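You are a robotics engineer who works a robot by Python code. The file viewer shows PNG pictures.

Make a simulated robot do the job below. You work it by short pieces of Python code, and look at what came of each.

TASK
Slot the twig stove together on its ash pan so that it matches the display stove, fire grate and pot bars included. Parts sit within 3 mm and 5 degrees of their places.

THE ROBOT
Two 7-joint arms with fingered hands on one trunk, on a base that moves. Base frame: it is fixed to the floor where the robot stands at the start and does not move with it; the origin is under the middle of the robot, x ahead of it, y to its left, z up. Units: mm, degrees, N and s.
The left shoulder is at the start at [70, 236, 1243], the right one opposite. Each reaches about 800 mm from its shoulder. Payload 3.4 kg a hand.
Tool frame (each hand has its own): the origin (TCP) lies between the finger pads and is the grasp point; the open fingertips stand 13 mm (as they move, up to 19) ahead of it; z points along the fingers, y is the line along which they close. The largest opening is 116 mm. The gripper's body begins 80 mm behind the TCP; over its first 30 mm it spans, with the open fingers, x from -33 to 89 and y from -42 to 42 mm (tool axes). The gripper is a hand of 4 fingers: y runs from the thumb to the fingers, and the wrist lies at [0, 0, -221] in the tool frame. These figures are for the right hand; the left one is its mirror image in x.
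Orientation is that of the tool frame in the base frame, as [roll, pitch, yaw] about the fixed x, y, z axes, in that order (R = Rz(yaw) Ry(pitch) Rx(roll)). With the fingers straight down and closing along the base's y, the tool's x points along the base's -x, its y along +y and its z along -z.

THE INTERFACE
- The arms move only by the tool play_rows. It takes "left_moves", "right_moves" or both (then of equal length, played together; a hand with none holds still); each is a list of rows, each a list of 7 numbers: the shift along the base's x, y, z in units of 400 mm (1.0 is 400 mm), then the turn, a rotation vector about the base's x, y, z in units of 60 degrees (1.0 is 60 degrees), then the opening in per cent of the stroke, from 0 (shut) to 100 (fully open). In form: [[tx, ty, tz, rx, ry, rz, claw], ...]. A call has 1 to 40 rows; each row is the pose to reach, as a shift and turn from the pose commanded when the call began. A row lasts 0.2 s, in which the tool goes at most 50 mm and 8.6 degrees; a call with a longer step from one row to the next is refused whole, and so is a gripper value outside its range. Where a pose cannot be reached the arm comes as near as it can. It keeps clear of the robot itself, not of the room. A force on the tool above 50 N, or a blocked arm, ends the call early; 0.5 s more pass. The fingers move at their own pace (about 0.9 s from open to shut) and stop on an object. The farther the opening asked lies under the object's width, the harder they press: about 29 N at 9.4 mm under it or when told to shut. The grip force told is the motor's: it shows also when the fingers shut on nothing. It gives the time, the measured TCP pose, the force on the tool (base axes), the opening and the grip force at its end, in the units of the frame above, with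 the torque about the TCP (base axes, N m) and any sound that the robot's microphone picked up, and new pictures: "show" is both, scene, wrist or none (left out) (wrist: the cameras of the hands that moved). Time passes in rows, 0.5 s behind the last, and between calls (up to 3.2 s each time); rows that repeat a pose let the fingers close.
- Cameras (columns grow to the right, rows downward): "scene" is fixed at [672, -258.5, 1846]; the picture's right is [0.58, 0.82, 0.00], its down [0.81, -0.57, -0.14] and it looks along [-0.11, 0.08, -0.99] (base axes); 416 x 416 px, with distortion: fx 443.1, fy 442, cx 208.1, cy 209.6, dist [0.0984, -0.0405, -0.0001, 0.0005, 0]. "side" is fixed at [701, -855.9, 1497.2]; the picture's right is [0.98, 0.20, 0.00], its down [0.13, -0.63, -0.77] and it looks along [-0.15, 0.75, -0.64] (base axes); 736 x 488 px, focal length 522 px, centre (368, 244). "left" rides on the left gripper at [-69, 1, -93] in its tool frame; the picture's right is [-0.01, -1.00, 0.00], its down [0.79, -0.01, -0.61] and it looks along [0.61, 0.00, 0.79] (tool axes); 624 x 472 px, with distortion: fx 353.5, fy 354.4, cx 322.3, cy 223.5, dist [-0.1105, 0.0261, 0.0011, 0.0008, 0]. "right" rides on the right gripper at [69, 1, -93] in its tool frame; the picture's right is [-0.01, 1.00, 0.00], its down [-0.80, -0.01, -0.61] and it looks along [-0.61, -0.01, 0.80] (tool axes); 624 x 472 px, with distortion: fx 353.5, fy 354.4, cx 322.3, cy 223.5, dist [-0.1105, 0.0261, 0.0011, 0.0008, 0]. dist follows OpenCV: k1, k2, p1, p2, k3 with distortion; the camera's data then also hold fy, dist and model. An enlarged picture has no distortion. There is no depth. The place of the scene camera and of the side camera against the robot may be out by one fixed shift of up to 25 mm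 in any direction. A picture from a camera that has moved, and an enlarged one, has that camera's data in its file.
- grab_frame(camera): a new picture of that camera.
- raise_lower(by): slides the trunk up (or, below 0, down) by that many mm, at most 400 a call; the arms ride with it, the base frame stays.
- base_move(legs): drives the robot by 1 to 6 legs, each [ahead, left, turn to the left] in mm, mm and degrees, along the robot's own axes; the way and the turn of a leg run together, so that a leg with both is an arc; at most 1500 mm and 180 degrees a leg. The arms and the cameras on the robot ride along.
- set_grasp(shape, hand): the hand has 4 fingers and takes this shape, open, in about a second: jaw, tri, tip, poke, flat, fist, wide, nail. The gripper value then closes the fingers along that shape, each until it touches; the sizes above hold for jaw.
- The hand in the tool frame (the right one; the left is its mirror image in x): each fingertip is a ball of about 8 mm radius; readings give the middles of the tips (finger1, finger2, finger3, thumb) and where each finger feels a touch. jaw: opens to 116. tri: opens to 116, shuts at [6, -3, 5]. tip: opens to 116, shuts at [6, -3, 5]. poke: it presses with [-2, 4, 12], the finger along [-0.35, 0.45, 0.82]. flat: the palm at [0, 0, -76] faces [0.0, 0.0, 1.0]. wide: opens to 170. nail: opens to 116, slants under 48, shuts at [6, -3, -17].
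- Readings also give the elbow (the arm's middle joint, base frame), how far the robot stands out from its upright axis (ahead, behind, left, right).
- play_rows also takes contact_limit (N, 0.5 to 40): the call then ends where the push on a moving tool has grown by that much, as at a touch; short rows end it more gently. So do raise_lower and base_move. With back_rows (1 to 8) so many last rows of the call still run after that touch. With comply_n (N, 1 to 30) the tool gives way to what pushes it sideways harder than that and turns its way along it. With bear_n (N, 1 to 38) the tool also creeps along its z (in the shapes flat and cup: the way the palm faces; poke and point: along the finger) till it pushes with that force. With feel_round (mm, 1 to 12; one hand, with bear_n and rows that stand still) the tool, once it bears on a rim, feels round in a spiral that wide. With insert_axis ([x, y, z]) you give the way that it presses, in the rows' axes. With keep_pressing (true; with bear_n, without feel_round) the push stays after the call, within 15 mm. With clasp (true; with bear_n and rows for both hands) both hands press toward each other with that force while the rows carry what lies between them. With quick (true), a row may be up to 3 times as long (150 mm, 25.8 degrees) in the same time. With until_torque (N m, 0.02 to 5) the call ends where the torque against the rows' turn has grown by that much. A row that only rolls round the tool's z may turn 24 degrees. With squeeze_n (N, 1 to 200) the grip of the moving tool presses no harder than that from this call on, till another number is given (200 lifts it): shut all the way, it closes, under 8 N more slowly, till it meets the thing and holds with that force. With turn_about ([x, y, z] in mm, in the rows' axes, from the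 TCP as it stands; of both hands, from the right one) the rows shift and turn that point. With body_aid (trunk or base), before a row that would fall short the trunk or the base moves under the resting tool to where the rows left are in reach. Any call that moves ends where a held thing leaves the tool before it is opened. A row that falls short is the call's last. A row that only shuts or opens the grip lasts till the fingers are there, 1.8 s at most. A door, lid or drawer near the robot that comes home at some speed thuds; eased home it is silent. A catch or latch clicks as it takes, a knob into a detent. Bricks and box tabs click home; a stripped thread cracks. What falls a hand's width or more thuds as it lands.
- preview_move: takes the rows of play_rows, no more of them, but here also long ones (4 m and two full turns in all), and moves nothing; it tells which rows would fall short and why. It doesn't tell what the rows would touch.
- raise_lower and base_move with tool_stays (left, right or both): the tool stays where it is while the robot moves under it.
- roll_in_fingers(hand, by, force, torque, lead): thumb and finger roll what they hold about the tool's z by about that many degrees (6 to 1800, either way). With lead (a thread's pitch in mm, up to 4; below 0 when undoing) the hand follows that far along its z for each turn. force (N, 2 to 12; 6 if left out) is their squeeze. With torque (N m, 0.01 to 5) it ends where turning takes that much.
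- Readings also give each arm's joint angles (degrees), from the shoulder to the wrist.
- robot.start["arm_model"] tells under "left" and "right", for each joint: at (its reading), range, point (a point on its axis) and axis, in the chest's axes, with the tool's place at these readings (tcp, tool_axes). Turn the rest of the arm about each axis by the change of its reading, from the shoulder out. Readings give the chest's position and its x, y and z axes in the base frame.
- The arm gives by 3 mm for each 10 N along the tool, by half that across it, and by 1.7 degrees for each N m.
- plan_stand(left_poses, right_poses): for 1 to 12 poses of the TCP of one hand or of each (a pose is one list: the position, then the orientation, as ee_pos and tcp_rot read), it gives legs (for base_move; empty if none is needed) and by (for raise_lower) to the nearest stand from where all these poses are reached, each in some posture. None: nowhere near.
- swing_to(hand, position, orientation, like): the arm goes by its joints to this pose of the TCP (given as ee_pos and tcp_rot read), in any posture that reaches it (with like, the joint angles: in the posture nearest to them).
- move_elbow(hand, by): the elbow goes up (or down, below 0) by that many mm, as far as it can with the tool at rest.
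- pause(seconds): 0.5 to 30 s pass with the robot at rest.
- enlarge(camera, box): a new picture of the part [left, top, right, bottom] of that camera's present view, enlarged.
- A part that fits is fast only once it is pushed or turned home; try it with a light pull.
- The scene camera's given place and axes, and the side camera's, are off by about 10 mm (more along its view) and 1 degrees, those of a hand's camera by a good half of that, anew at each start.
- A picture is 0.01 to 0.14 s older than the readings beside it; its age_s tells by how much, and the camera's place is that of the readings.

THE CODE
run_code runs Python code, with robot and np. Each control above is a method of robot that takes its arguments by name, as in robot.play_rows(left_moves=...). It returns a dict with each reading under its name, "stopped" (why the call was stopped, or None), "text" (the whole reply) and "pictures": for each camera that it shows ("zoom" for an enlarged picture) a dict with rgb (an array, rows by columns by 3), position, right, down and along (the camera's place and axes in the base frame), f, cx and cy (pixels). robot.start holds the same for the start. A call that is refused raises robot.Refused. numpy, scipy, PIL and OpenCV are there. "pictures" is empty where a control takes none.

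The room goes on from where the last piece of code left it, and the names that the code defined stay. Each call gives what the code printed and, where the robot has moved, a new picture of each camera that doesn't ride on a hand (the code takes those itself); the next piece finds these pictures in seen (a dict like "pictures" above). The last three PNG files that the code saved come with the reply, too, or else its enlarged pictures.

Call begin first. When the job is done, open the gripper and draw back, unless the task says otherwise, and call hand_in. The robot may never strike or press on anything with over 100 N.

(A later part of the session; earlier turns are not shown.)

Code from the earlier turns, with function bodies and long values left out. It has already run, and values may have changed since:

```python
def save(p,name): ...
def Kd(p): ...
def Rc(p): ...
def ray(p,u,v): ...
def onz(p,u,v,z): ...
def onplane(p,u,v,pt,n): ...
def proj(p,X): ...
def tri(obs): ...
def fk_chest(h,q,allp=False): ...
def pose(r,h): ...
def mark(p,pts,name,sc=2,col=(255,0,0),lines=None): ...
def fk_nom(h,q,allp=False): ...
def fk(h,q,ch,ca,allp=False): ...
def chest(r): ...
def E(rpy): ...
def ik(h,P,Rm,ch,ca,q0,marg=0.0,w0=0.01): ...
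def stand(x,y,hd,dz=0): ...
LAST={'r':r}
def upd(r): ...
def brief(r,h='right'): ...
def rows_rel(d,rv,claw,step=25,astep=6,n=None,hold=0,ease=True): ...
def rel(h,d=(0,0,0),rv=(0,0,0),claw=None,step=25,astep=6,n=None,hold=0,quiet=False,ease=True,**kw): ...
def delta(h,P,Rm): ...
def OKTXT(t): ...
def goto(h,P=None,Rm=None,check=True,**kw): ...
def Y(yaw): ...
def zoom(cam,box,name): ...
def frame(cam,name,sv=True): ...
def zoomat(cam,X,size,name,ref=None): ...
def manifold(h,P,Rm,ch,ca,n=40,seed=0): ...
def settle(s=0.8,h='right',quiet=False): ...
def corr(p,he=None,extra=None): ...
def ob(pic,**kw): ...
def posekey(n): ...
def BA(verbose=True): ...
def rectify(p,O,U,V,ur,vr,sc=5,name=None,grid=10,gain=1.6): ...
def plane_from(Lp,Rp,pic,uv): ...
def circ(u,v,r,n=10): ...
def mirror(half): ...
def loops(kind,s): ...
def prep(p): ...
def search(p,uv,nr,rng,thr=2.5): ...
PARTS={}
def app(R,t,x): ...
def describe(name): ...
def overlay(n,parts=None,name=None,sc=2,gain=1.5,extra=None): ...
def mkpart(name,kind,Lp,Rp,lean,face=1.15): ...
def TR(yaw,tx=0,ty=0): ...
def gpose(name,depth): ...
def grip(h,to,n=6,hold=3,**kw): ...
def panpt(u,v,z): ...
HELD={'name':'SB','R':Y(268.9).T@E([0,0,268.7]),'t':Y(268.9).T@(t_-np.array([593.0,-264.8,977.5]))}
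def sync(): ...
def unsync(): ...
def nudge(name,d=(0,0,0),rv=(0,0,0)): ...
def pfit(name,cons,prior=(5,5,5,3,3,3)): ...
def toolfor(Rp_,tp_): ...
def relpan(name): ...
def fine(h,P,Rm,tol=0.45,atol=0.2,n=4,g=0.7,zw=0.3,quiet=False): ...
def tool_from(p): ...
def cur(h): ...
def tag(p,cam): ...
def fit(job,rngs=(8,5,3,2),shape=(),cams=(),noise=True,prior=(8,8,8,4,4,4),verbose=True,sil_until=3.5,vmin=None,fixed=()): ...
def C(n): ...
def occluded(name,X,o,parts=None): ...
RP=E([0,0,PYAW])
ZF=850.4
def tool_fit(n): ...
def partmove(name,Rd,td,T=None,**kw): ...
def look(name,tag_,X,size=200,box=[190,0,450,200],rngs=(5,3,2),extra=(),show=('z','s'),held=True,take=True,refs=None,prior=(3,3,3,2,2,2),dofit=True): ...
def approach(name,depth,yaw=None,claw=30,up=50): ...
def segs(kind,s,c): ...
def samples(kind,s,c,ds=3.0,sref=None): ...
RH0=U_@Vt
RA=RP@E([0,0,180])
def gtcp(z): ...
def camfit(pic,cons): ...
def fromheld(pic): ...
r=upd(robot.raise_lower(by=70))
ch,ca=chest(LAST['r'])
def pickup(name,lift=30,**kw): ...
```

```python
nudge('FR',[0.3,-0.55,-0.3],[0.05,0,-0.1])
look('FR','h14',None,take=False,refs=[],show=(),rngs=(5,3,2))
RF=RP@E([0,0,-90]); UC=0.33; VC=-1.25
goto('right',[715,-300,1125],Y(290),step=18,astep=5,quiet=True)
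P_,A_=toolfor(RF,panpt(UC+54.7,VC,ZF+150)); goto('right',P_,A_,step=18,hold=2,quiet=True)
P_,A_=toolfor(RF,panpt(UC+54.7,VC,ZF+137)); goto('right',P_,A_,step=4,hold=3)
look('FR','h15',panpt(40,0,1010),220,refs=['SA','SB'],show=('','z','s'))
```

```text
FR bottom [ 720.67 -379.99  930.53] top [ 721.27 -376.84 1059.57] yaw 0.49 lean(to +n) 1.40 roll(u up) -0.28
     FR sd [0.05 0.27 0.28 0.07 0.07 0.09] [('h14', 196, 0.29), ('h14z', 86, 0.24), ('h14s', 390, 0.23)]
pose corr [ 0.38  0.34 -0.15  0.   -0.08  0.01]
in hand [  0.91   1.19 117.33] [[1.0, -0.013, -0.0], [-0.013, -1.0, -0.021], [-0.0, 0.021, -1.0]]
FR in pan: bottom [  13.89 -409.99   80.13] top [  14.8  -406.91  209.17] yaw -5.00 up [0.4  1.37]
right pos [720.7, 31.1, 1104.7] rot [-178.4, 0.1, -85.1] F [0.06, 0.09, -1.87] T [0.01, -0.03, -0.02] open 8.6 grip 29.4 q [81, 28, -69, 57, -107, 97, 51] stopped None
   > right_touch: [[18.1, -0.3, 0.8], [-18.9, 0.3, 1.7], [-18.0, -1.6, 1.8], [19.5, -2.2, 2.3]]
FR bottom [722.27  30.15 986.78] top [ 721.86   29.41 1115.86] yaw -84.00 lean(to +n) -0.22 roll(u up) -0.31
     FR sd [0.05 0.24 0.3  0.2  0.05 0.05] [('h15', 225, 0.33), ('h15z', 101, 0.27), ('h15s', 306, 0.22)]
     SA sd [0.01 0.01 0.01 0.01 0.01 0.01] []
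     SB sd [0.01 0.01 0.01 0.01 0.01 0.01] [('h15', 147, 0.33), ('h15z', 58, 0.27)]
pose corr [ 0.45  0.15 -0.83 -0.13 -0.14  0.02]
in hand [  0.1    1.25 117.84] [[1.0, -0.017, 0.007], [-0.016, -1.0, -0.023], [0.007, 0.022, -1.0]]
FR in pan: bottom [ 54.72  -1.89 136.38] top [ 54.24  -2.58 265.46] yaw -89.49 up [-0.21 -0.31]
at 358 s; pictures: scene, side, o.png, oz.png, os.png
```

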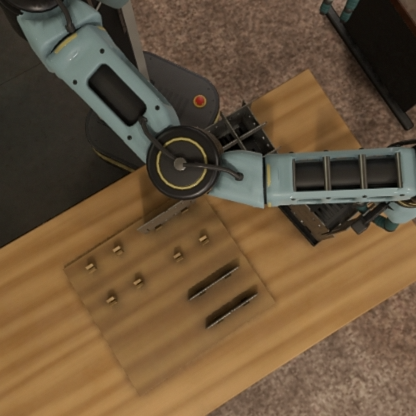

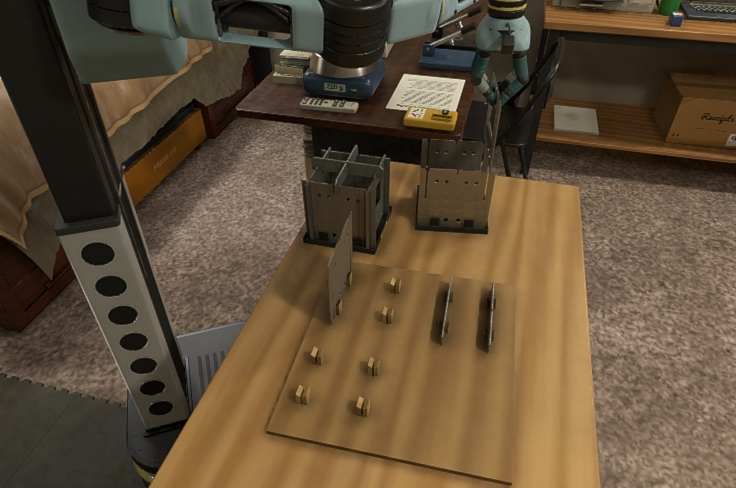

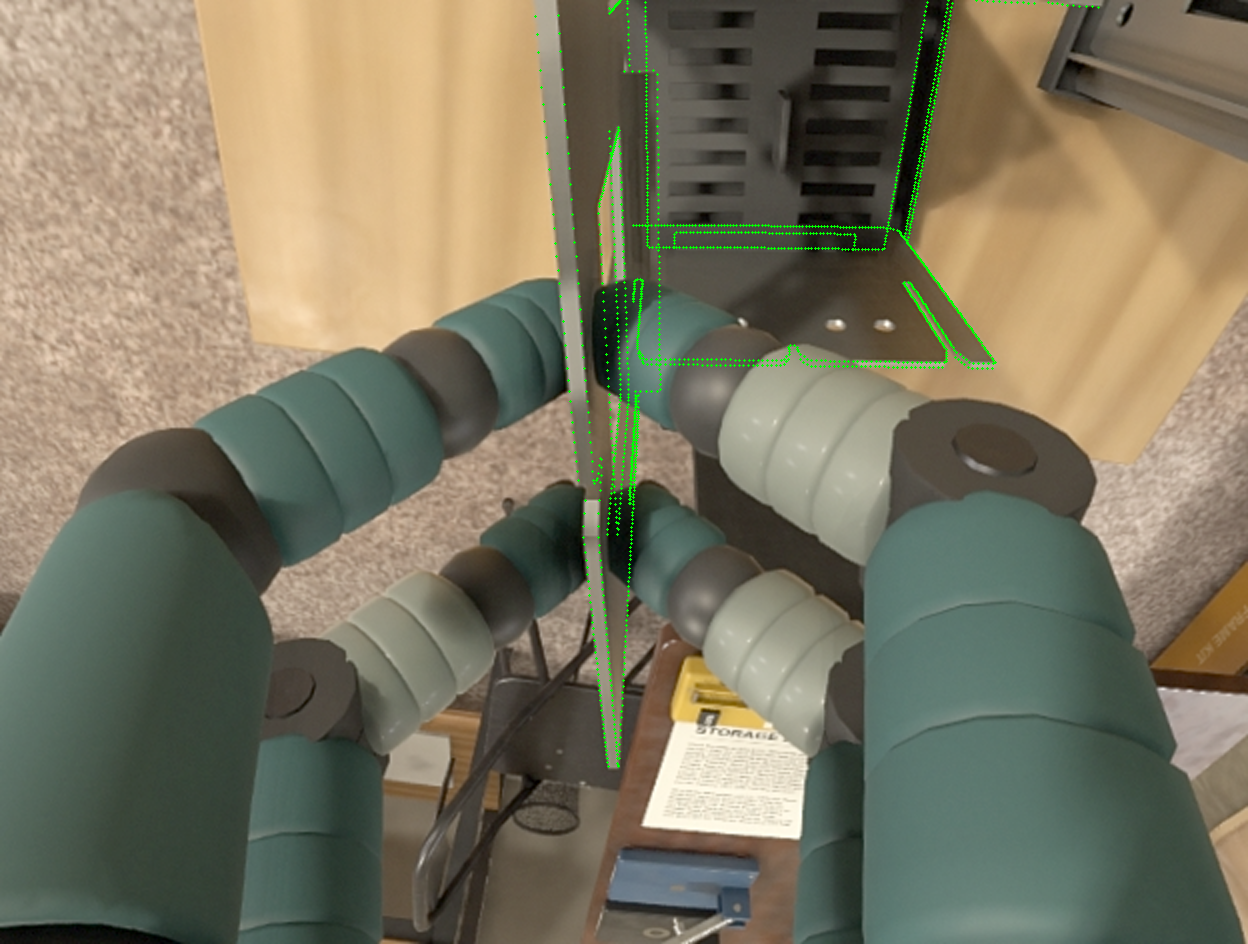

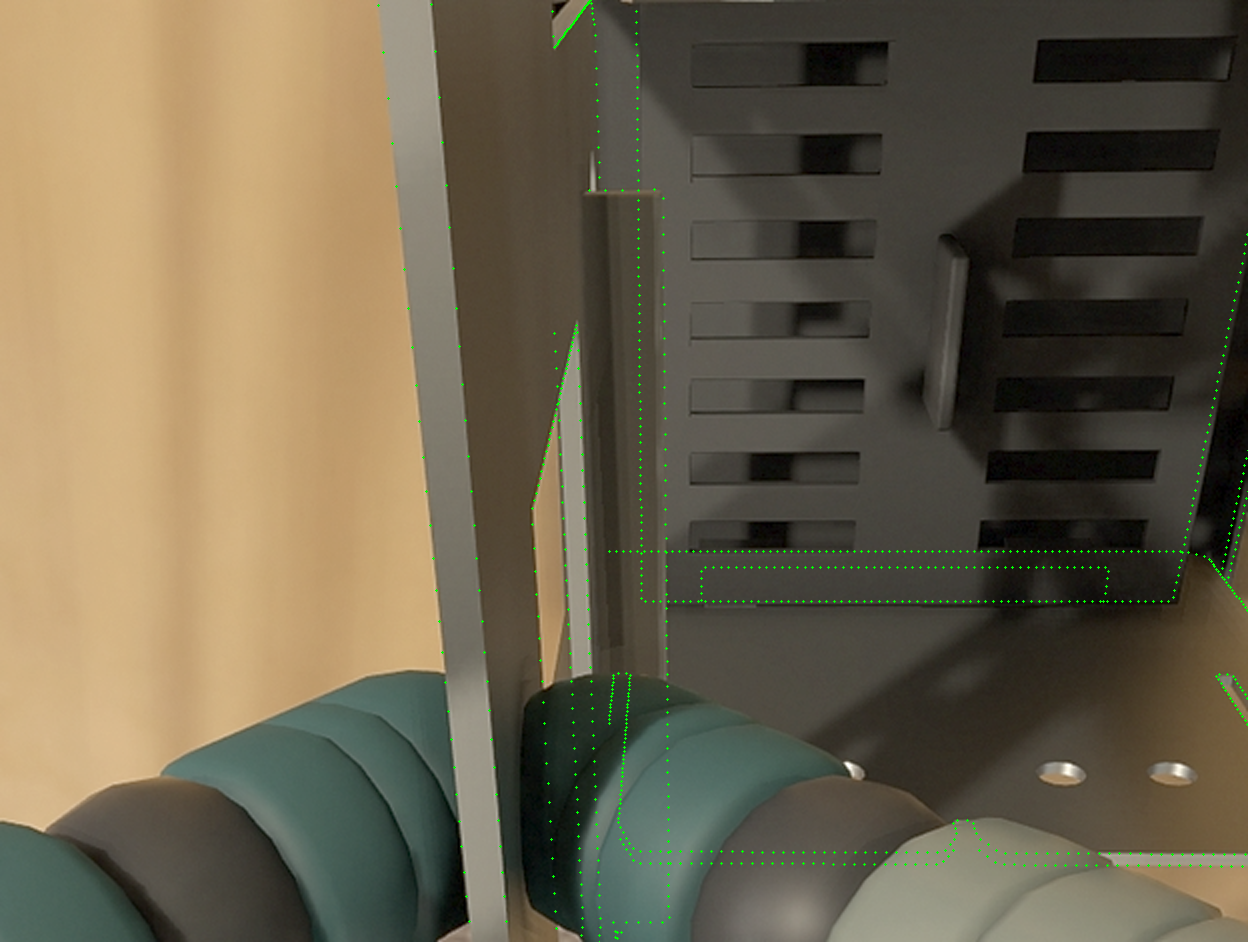

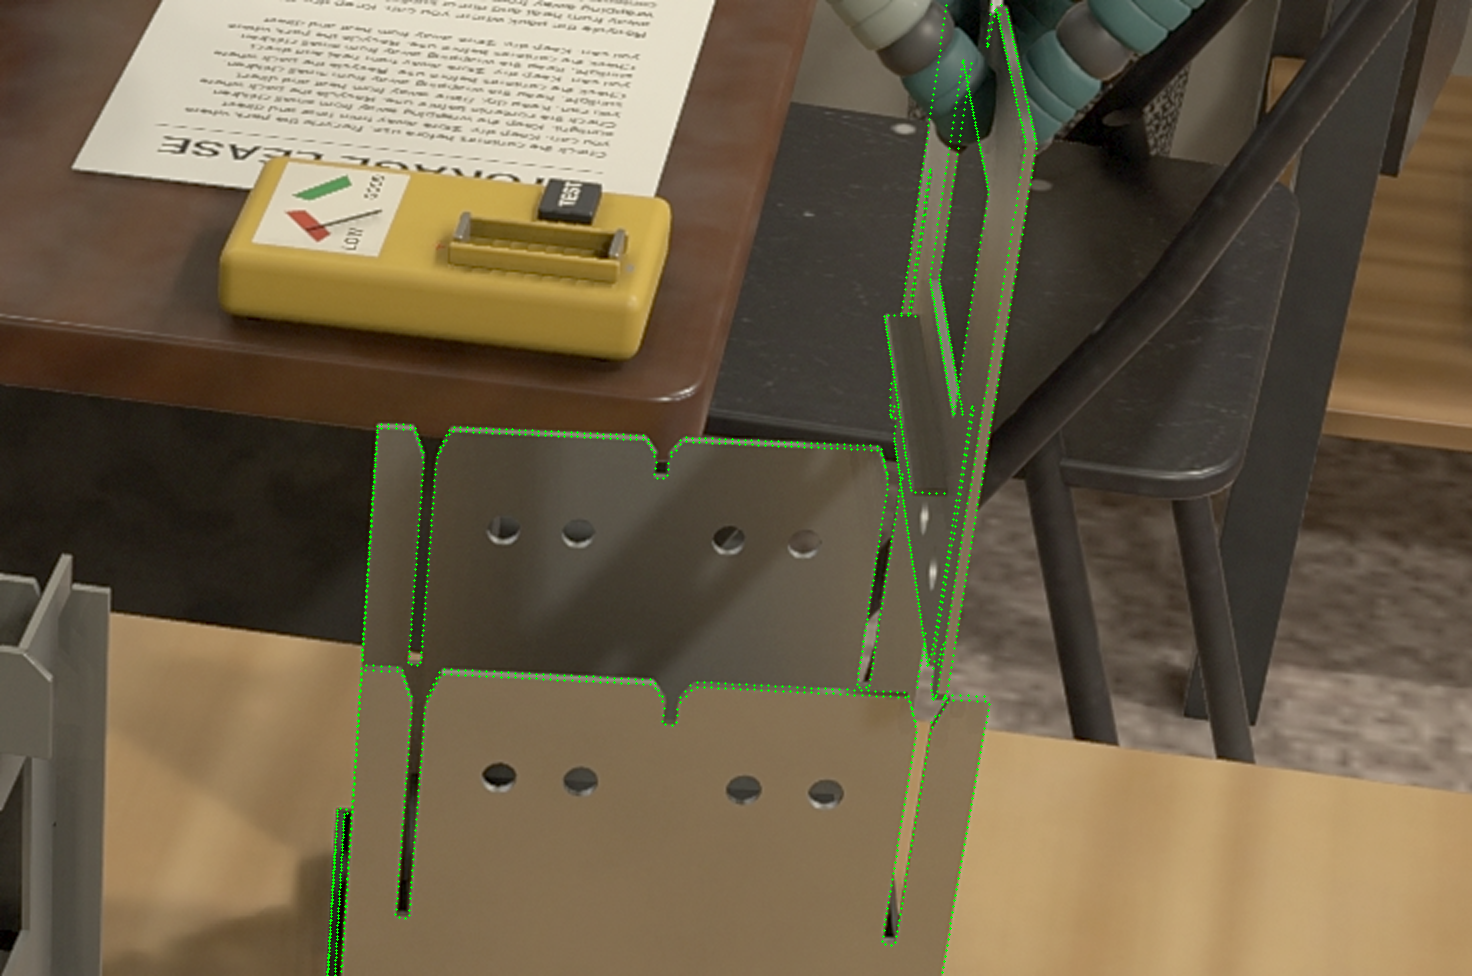

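```python
RF2=RP@E([0,0,-90.25])
r=partmove('FR',RF2,panpt(UC+54.65,VC,ZF+128),step=2,contact_limit=3)
if not r['stopped']: r=rel('right',[0,0,-52],step=3,hold=2,contact_limit=3)
look('FR','h16',panpt(40,0,985),230,refs=['SB'],show=('','s'))
```

```text
move [ 0.58  1.35 -8.38] [-0.33  0.19 -0.76]
right pos [721.5, 33.0, 1097.0] rot [-179.0, -0.3, -86.2] F [0.01, -0.23, -2.38] T [0.0, -0.01, 0.03] open 8.1 grip 28.9 q [81, 27, -69, 55, -108, 96, 51] stopped None
   > right_touch: [[18.5, -1.0, 1.9], [-18.4, -0.4, 2.2], [-18.5, -2.3, 1.2], [18.4, -2.4, 1.8]]
right pos [722.0, 31.9, 1043.5] rot [-178.6, -0.4, -86.0] F [0.26, -0.07, -1.89] T [-0.01, -0.04, 0.02] open 8.0 grip 29.4 q [76, 26, -71, 54, -109, 90, 51] stopped None
   > right_touch: [[17.9, -1.8, 2.2], [-18.8, -0.4, 2.1], [-18.2, -2.3, 2.3], [18.5, -2.8, 2.0]]
FR bottom [722.42  30.15 926.15] top [ 722.31   29.76 1055.23] yaw -84.86 lean(to +n) -0.06 roll(u up) -0.17
     FR sd [0.07 0.25 0.42 0.28 0.06 0.06] [('h16', 203, 0.31), ('h16z', 84, 0.32), ('h16s', 321, 0.24)]
     SB sd [0.01 0.01 0.01 0.01 0.01 0.01] [('h16', 125, 0.53), ('h16z', 19, 0.27)]
pose corr [ 0.97  0.12  0.21 -0.16 -0.04 -0.08]
in hand [ -0.37   1.2  116.88] [[1.0, -0.019, 0.013], [-0.019, -1.0, -0.022], [0.014, 0.021, -1.0]]
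FR in pan: bottom [54.88 -1.9  75.75] top [ 54.73  -2.28 204.83] yaw -90.35 up [-0.06 -0.17]
at 365 s; pictures: scene, side, h16s.png, o.png, os.png
```

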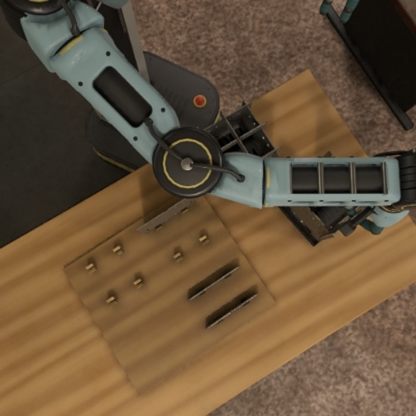

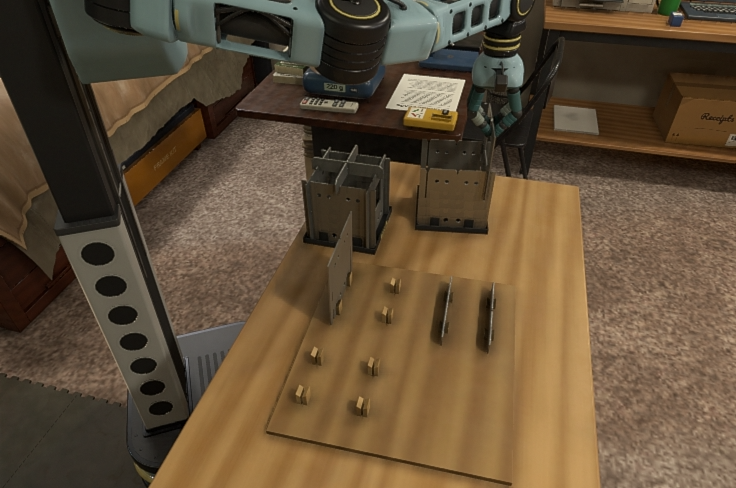

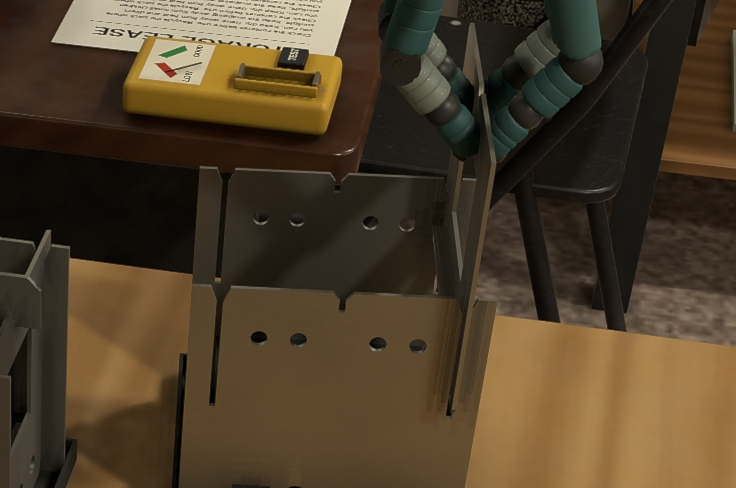

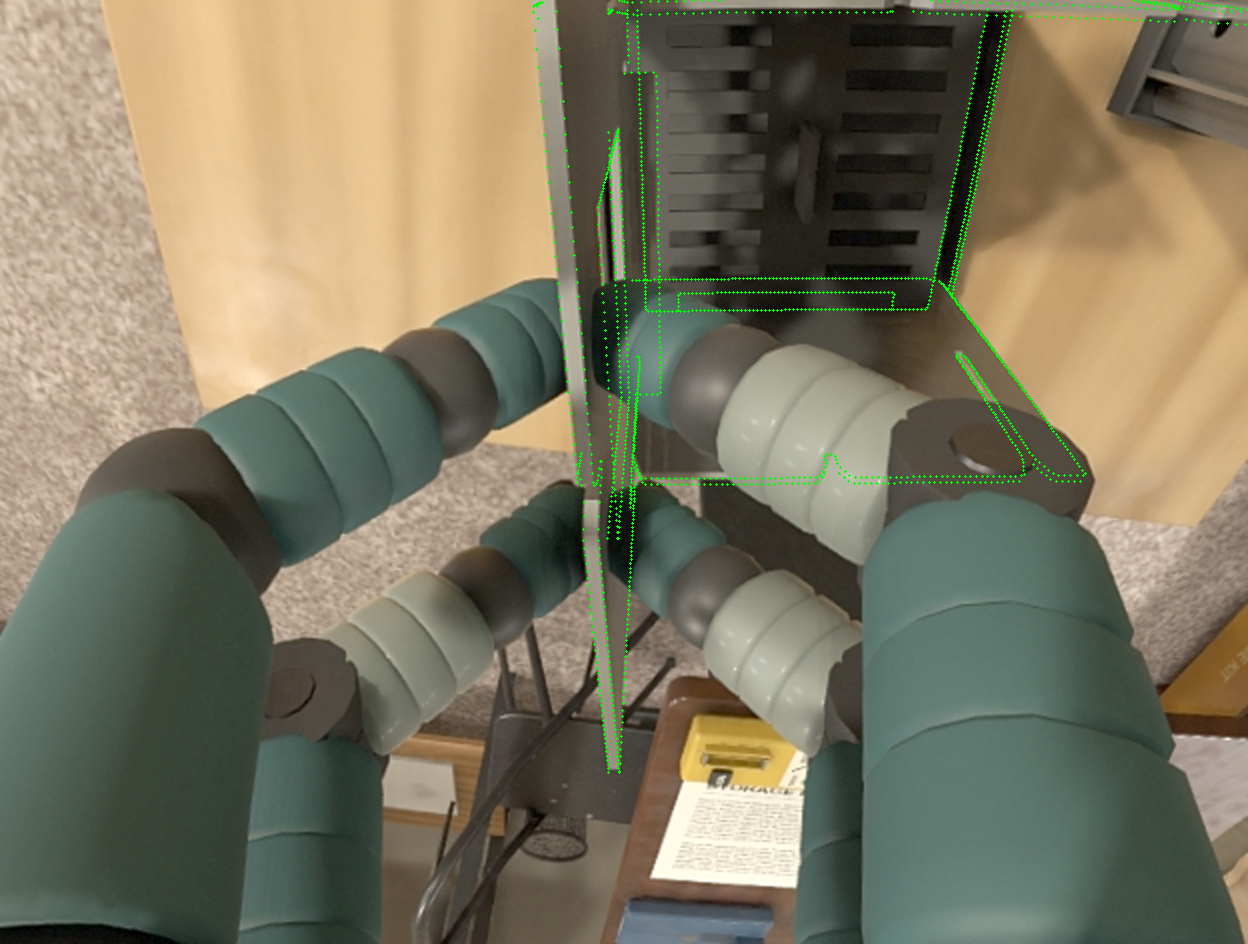

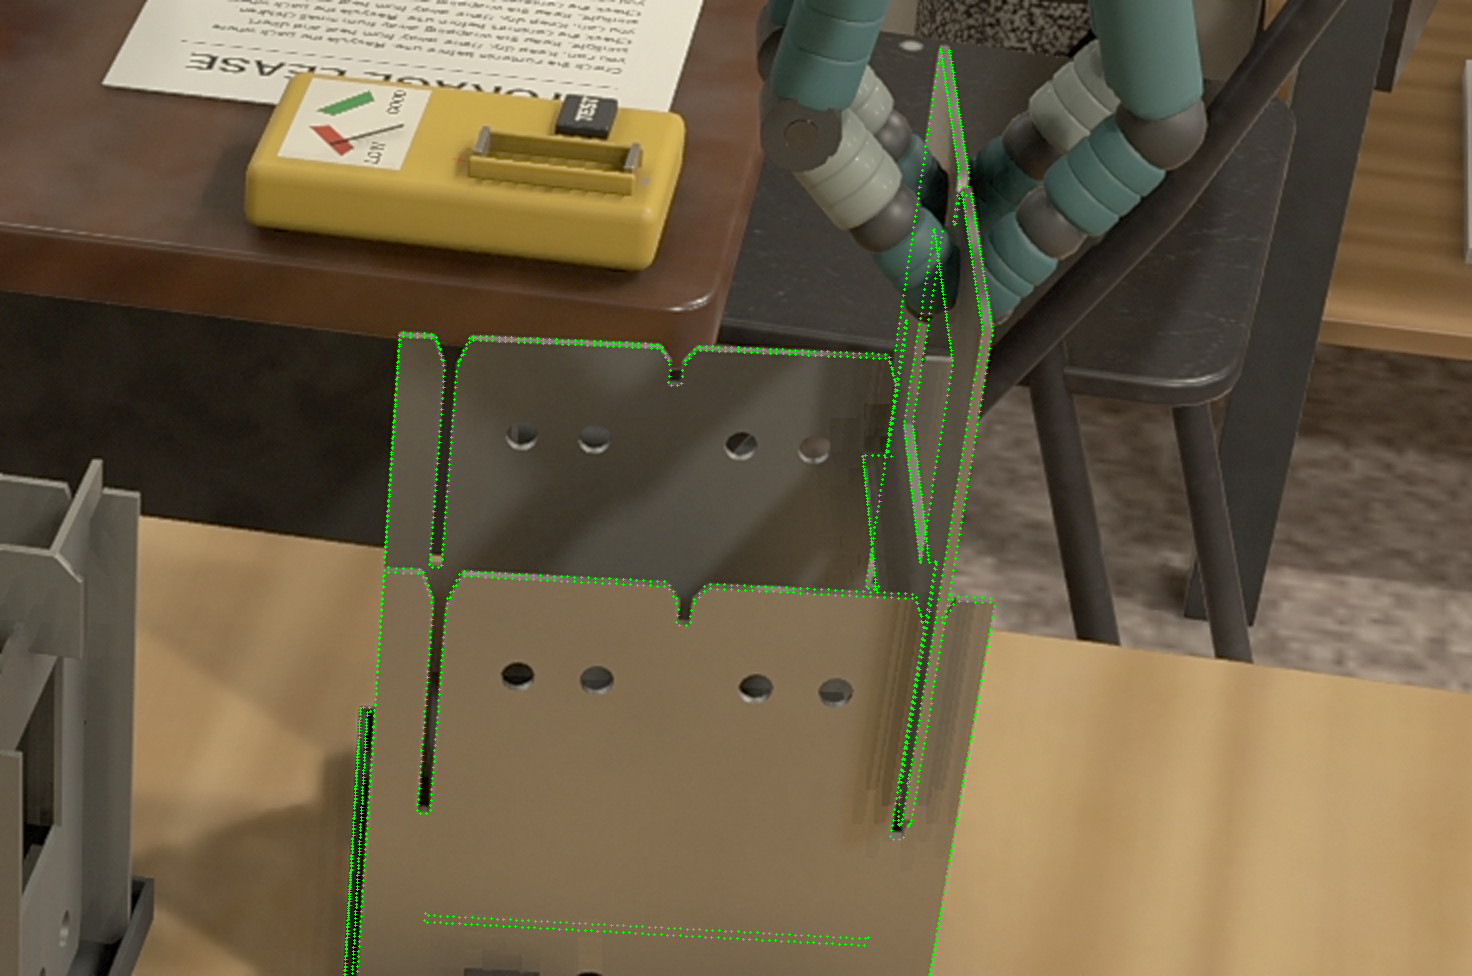

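```python
def descend(steps,lim=4,step=2.0,side=(0,0)):
    for i,dz in enumerate(steps):
        d=RP@np.array([side[0],side[1],0])*(i==0)+np.array([0,0,-dz])
        r=rel('right',d,step=step,hold=3,contact_limit=lim,quiet=True)
        F=np.array(r.get('right_mean force',r['right_wrist_force']))@RP
        print('z',r['right_ee_pos'][2],'F(pan)',F,'T',np.array(r['right_torque'])@RP)
        if r['stopped']: break
    return r
r=descend([14,14,16,16],side=(0.1,0.4))
look('FR','h17',panpt(30,0,940),230,refs=['SB'],show=('','s'),dofit=False)
```

```text
z 1030.0 F(pan) [ 0.1  0.1 -2.1] T [-0.01  0.01  0.03]
z 1017.1 F(pan) [ 0.12  0.36 -1.97] T [-0.01 -0.03 -0.01]
z 1000.6 F(pan) [ 0.12  0.42 -1.98] T [ 0.04 -0.03 -0.03]
z 983.7 F(pan) [-0.5  -0.02 -2.  ] T [ 0.    0.01 -0.03]
FR in pan: bottom [56.78  0.42 15.95] top [ 57.51  -0.01 145.03] yaw -90.36 up [ 0.32 -0.19]
at 376 s; pictures: scene, side, h17s.png, o.png, os.png
```

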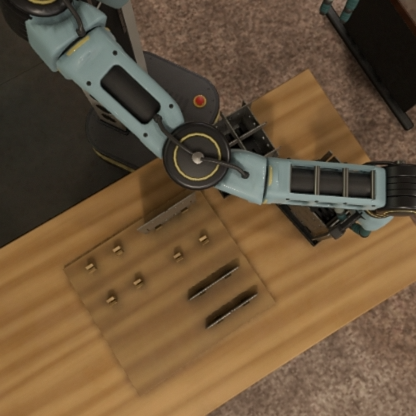

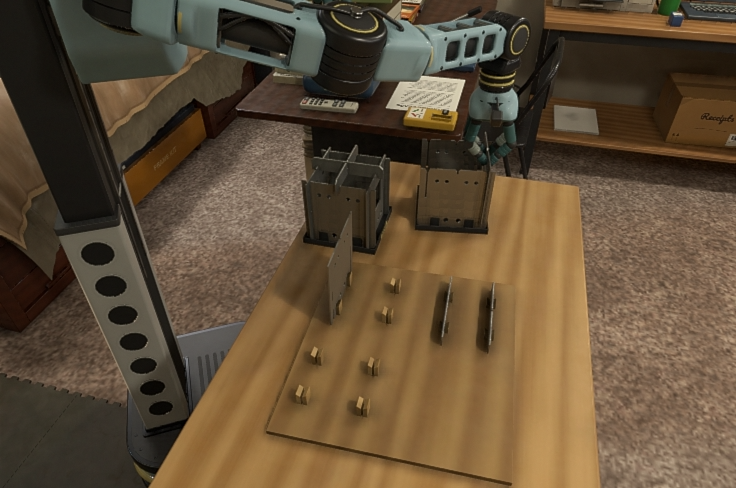

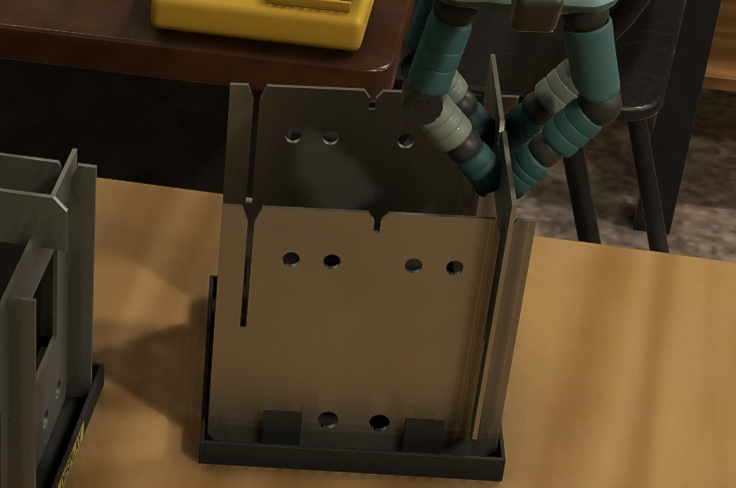

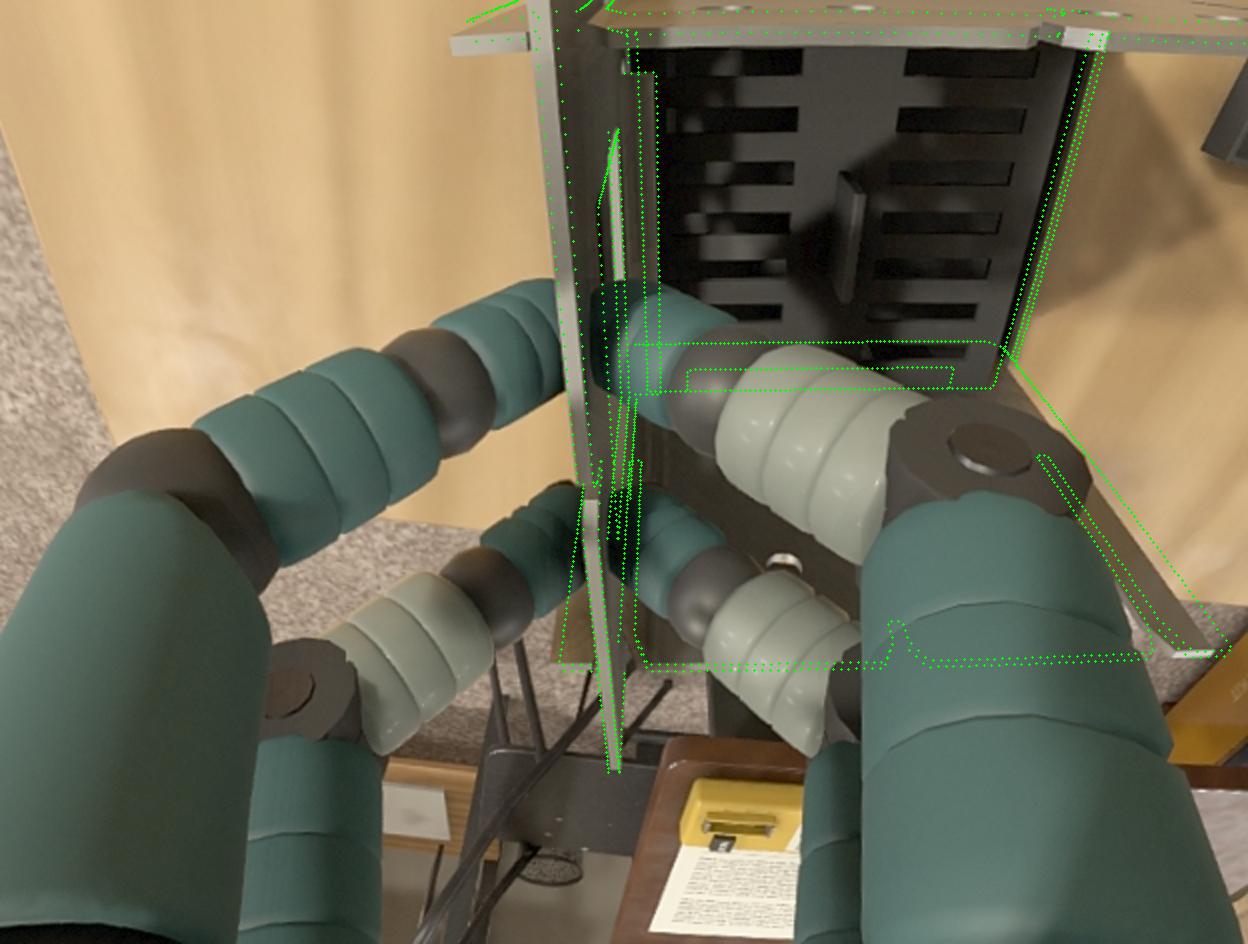

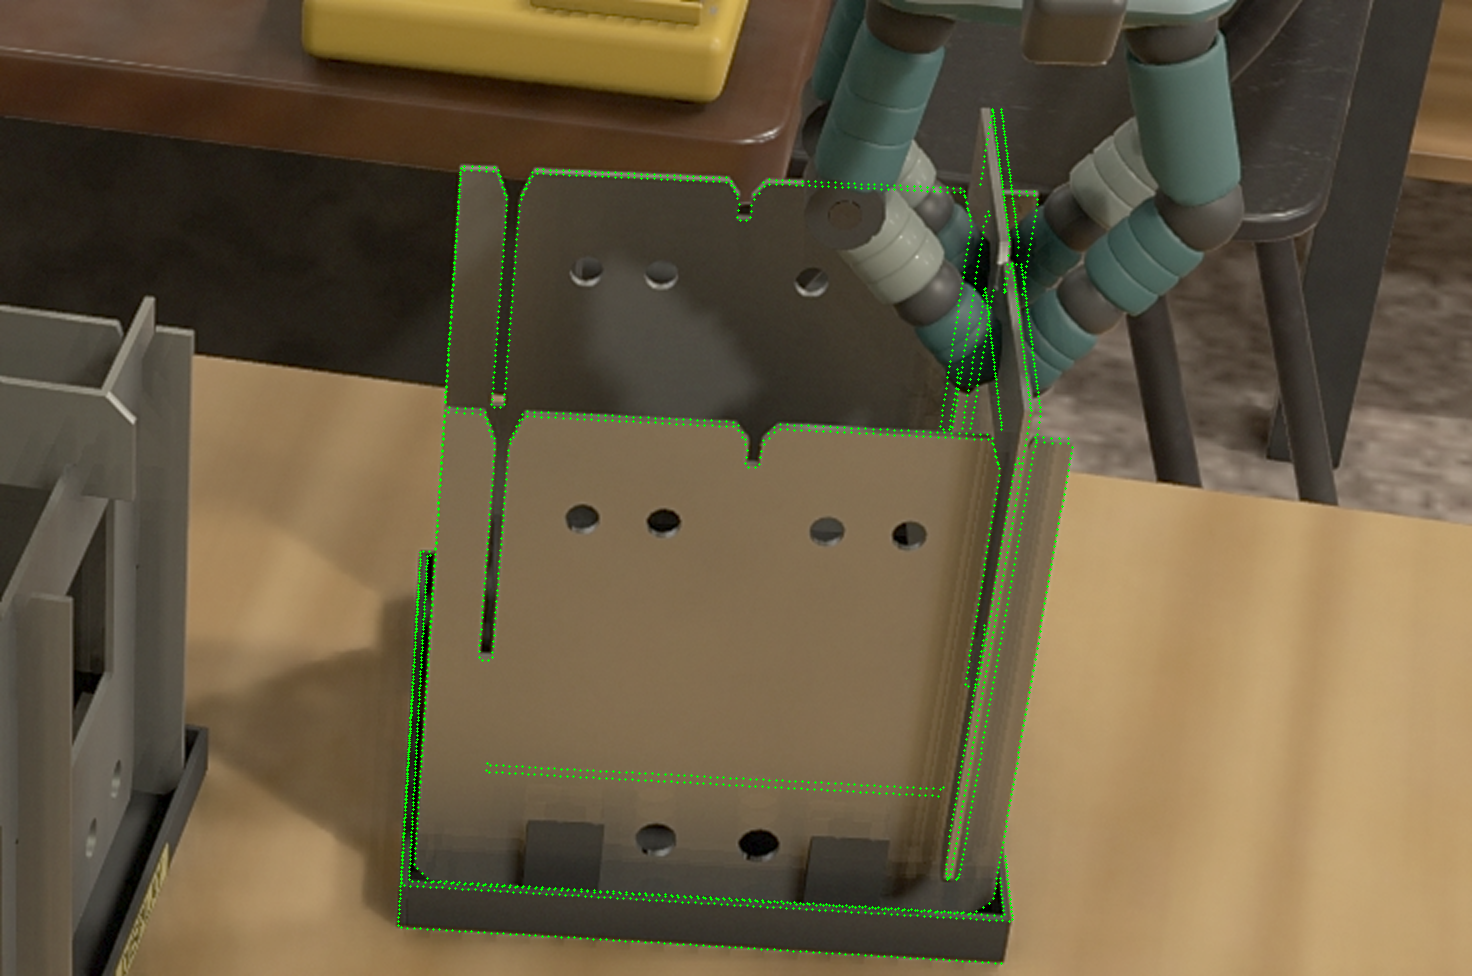

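```python
r=descend([10,8],lim=4,step=1.0,side=(-0.3,0))
settle(0.6)
zoomat('side',panpt(20,0,925),170,'q1')
```

```text
z 973.4 F(pan) [-0.04  0.25 -1.93] T [-0.02 -0.03 -0.03]
right pos [720.3, 32.5, 969.7] rot [-178.3, -0.2, -85.8] F [1.7, 1.6, -0.8] T [-0.04, 0.0, -0.01] open 8.7 grip 28.8 q [70, 24, -73, 48, -110, 81, 48] stopped stopped in row 10 (right hand): the force on the tool changed by as much as was asked; the commanded pose now lies on the row's line, as far along as the tool got
   > right_touch: [[17.8, -0.6, 2.3], [-18.6, -0.2, 1.7], [-18.4, -1.5, 2.2], [18.3, -2.9, 2.0]]
z 969.7 F(pan) [ 1.85  1.43 -0.8 ] T [-0.04  0.   -0.01]
right pos [720.4, 32.3, 969.8] rot [-178.2, -0.1, -85.8] F [1.23, 0.95, -0.96] T [0.03, -0.01, -0.01] open 8.7 grip 29.3 q [70, 24, -73, 48, -110, 81, 48] stopped None
   > right_touch: [[17.7, -1.0, 1.7], [-18.9, 0.3, 2.6], [-17.5, -1.7, 1.4], [19.7, -3.6, 3.0]]
at 383 s; pictures: scene, side, q1.png
```

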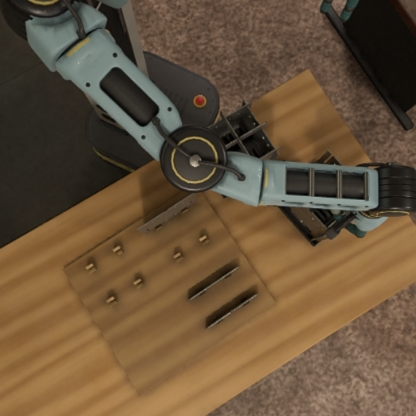

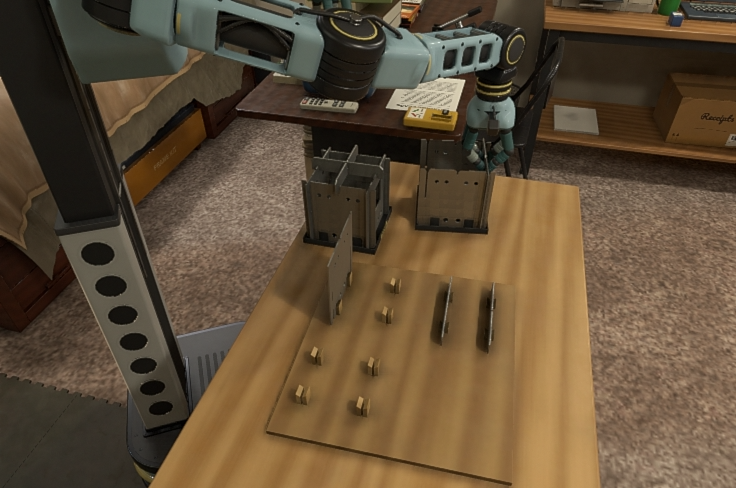

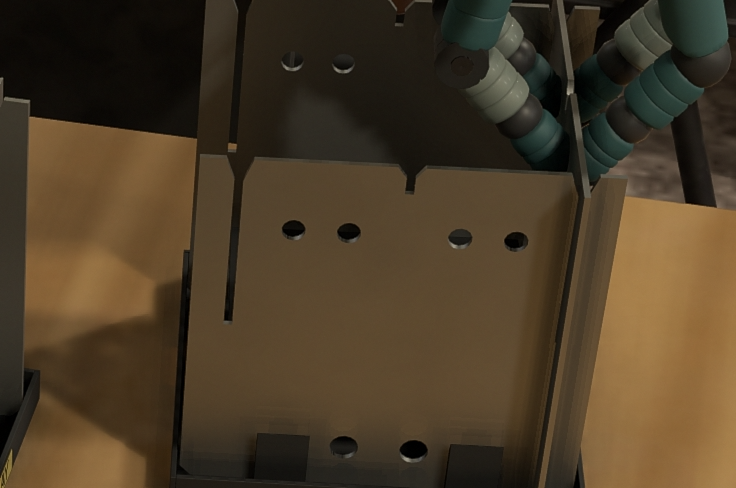

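```python
grip('right',25,n=8,hold=2)
rel('right',[0,0,50],step=8,quiet=True)
HELD['name']=None; PLACED=['SB','SA','GR','FR']; PARTS['FR']=('front',RF2,panpt(UC+54.7,VC,ZF+1.8))
goto('right',panpt(-15,0,1075),TR(200,0,10),claw=90,quiet=True); settle(0.5)
frame('right','p6',False); zoomat('right',panpt(0,0,930),220,'p6z'); zoomat('side',panpt(0,0,915),200,'p6s')
fit({'SB':['p6z','p6s'],'SA':['p6z','p6s'],'FR':['p6z','p6s'],'PAN':['p6z','p6s'],'GR':['p6z']},rngs=(6,4,3,2),fixed=['PAN'],prior=(1,1,1,.7,.7,.5),verbose=False)
for k in PLACED: relpan(k)
overlay('p6z',PLACED+['PAN'],'a.png',gain=2); overlay('p6s',PLACED+['PAN'],'b.png')
```

```text
right pos [720.4, 32.0, 969.5] rot [-178.3, 0.0, -85.8] F [0.23, 0.36, -0.06] T [-0.02, 0.03, 0.02] open 28.3 grip 0.0 q [70, 24, -73, 47, -110, 81, 48] stopped None
  tips [[19.1, 22.3, 5.2], [-19.0, 23.4, 4.7], [-18.4, -21.9, 5.0], [18.0, -21.8, 5.5]]
right pos [652.0, 25.6, 1076.9] rot [-179.3, -9.9, -160.2] F [0.01, 0.26, 0.12] T [0.04, 0.02, 0.03] open 105.5 grip 0.0 q [74, 29, -65, 65, -104, 106, 133] stopped None
SB in pan: bottom [-0.95 53.87  1.96] top [ -0.98  52.72 131.03] yaw 0.02 up [-0.01 -0.51]
SA in pan: bottom [ -0.35 -56.13   1.72] top [ -0.15 -55.68 130.8 ] yaw 179.84 up [0.09 0.2 ]
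GR in pan: bottom [-0.95 -1.75 32.83] top [-0.95 -1.75 32.83] yaw 0.49 up [-0.03  0.41]
FR in pan: bottom [54.25 -1.75  1.55] top [ 53.85  -1.57 130.63] yaw -89.59 up [-0.18  0.08]
at 393 s; pictures: scene, side, p6s.png, a.png, b.png
```

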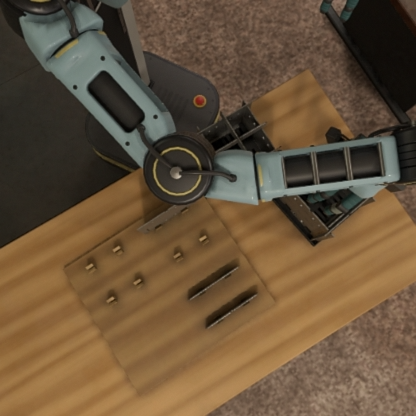

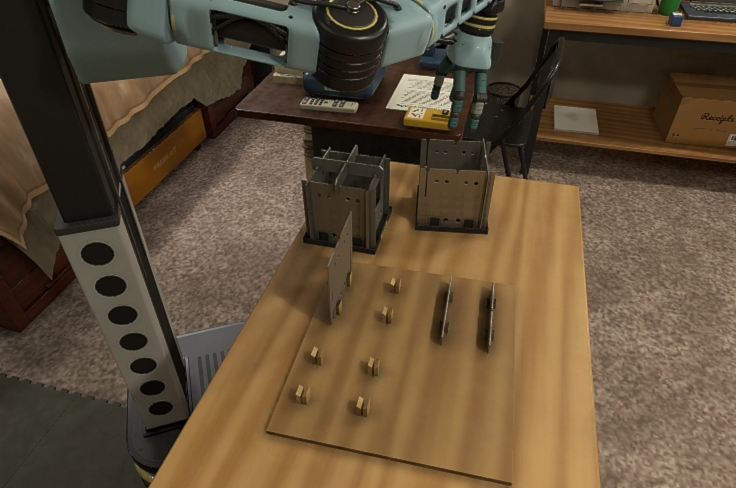

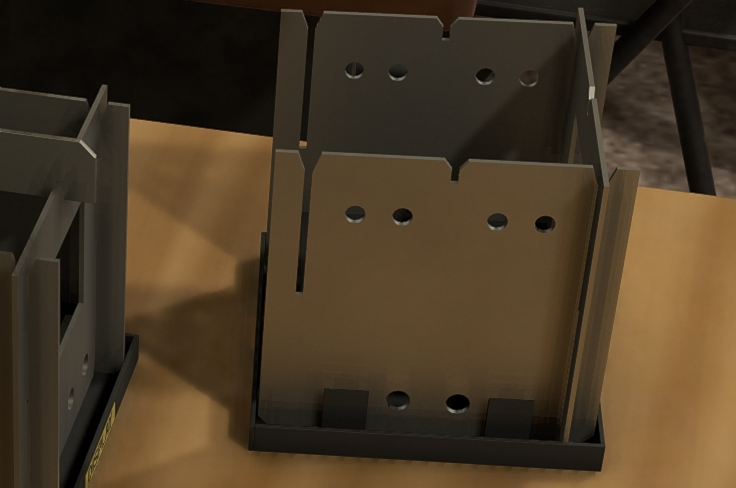

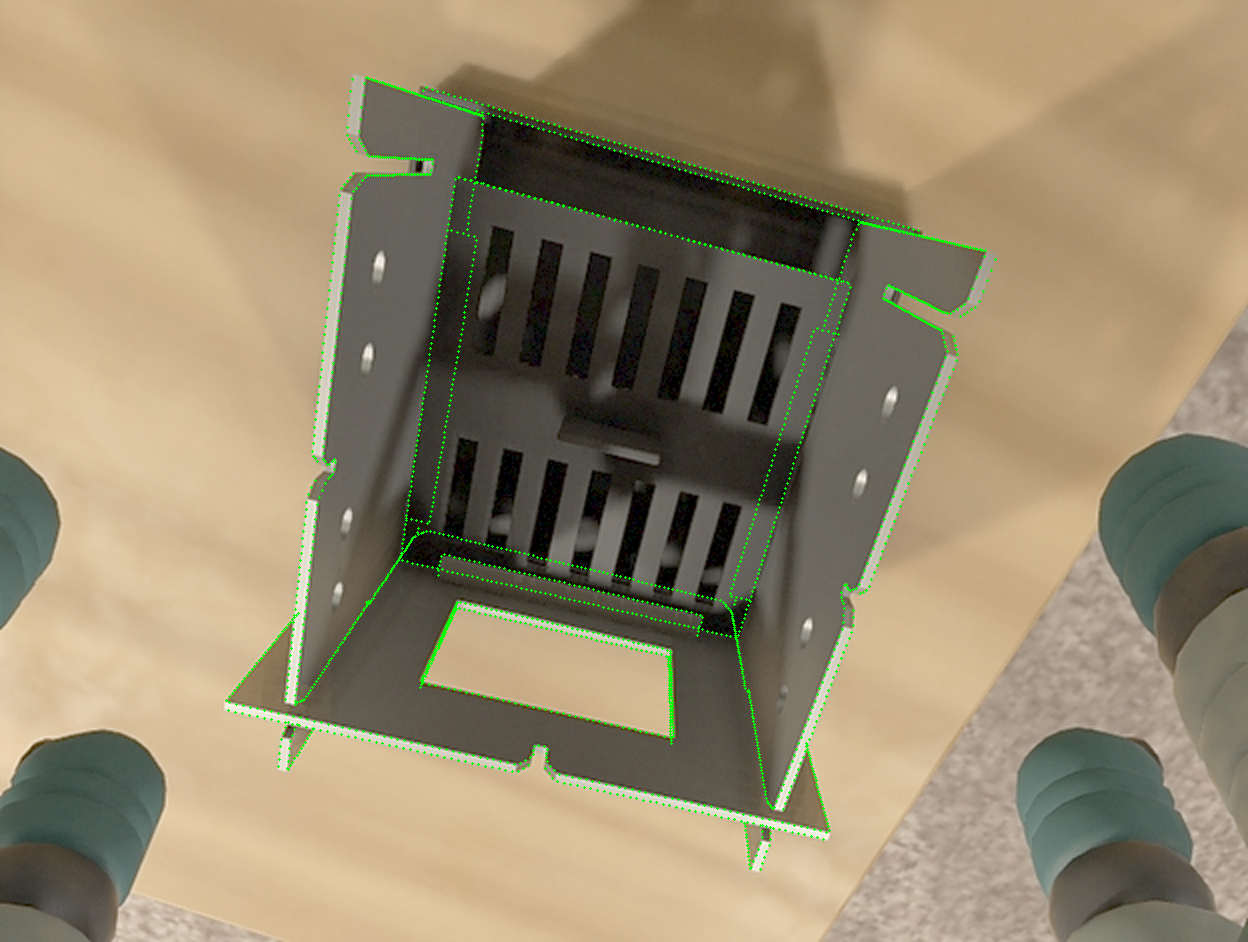

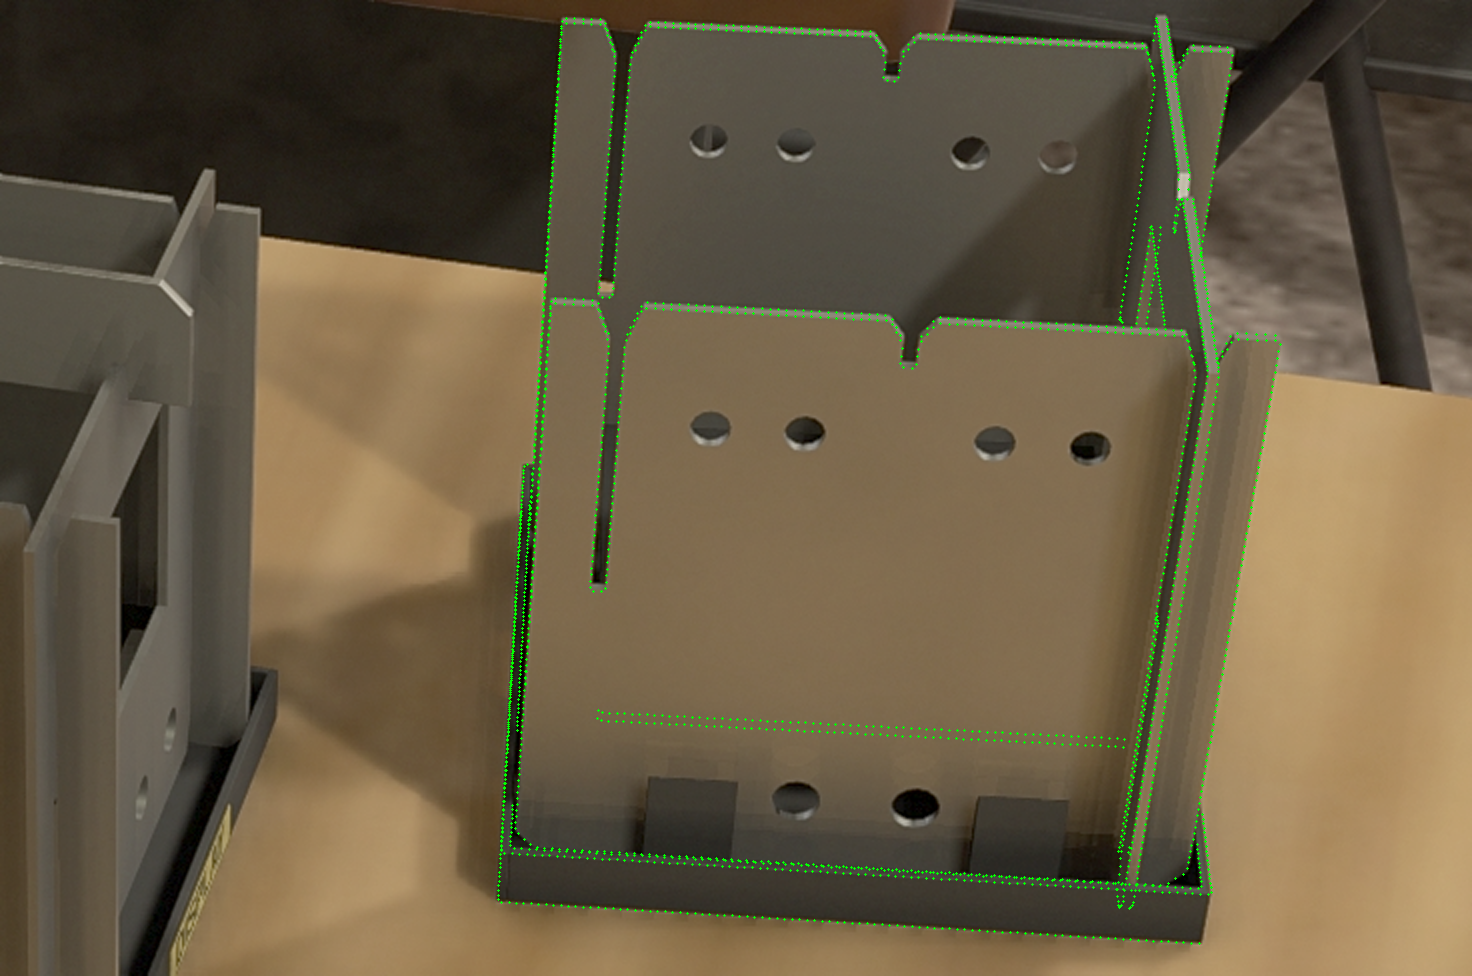

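```python
goto('right',[650,-200,1060],Y(250),claw=35,quiet=True)
r=upd(robot.raise_lower(by=70)); print(r['chest position'])
goto('right',[590,-262,1050],Y(268.7),quiet=True)
G,yw=approach('BK',10,up=40)
frame('right','g9',False); overlay('g9',['BK'],'a.png')
```

```text
[73.8, -69.8, 1393.1]
right pos [509.5, -263.2, 978.9] rot [180.0, 0.1, -91.2] F [0.07, -0.1, 0.2] T [-0.01, 0.01, 0.02] open 33.9 grip 0.1 q [36, 94, -78, 124, -114, 53, 70] stopped None
err [ 0.19  1.21 -1.  ] [-0.04  0.02 -0.1 ]
at 405 s; pictures: scene, side, a.png
```

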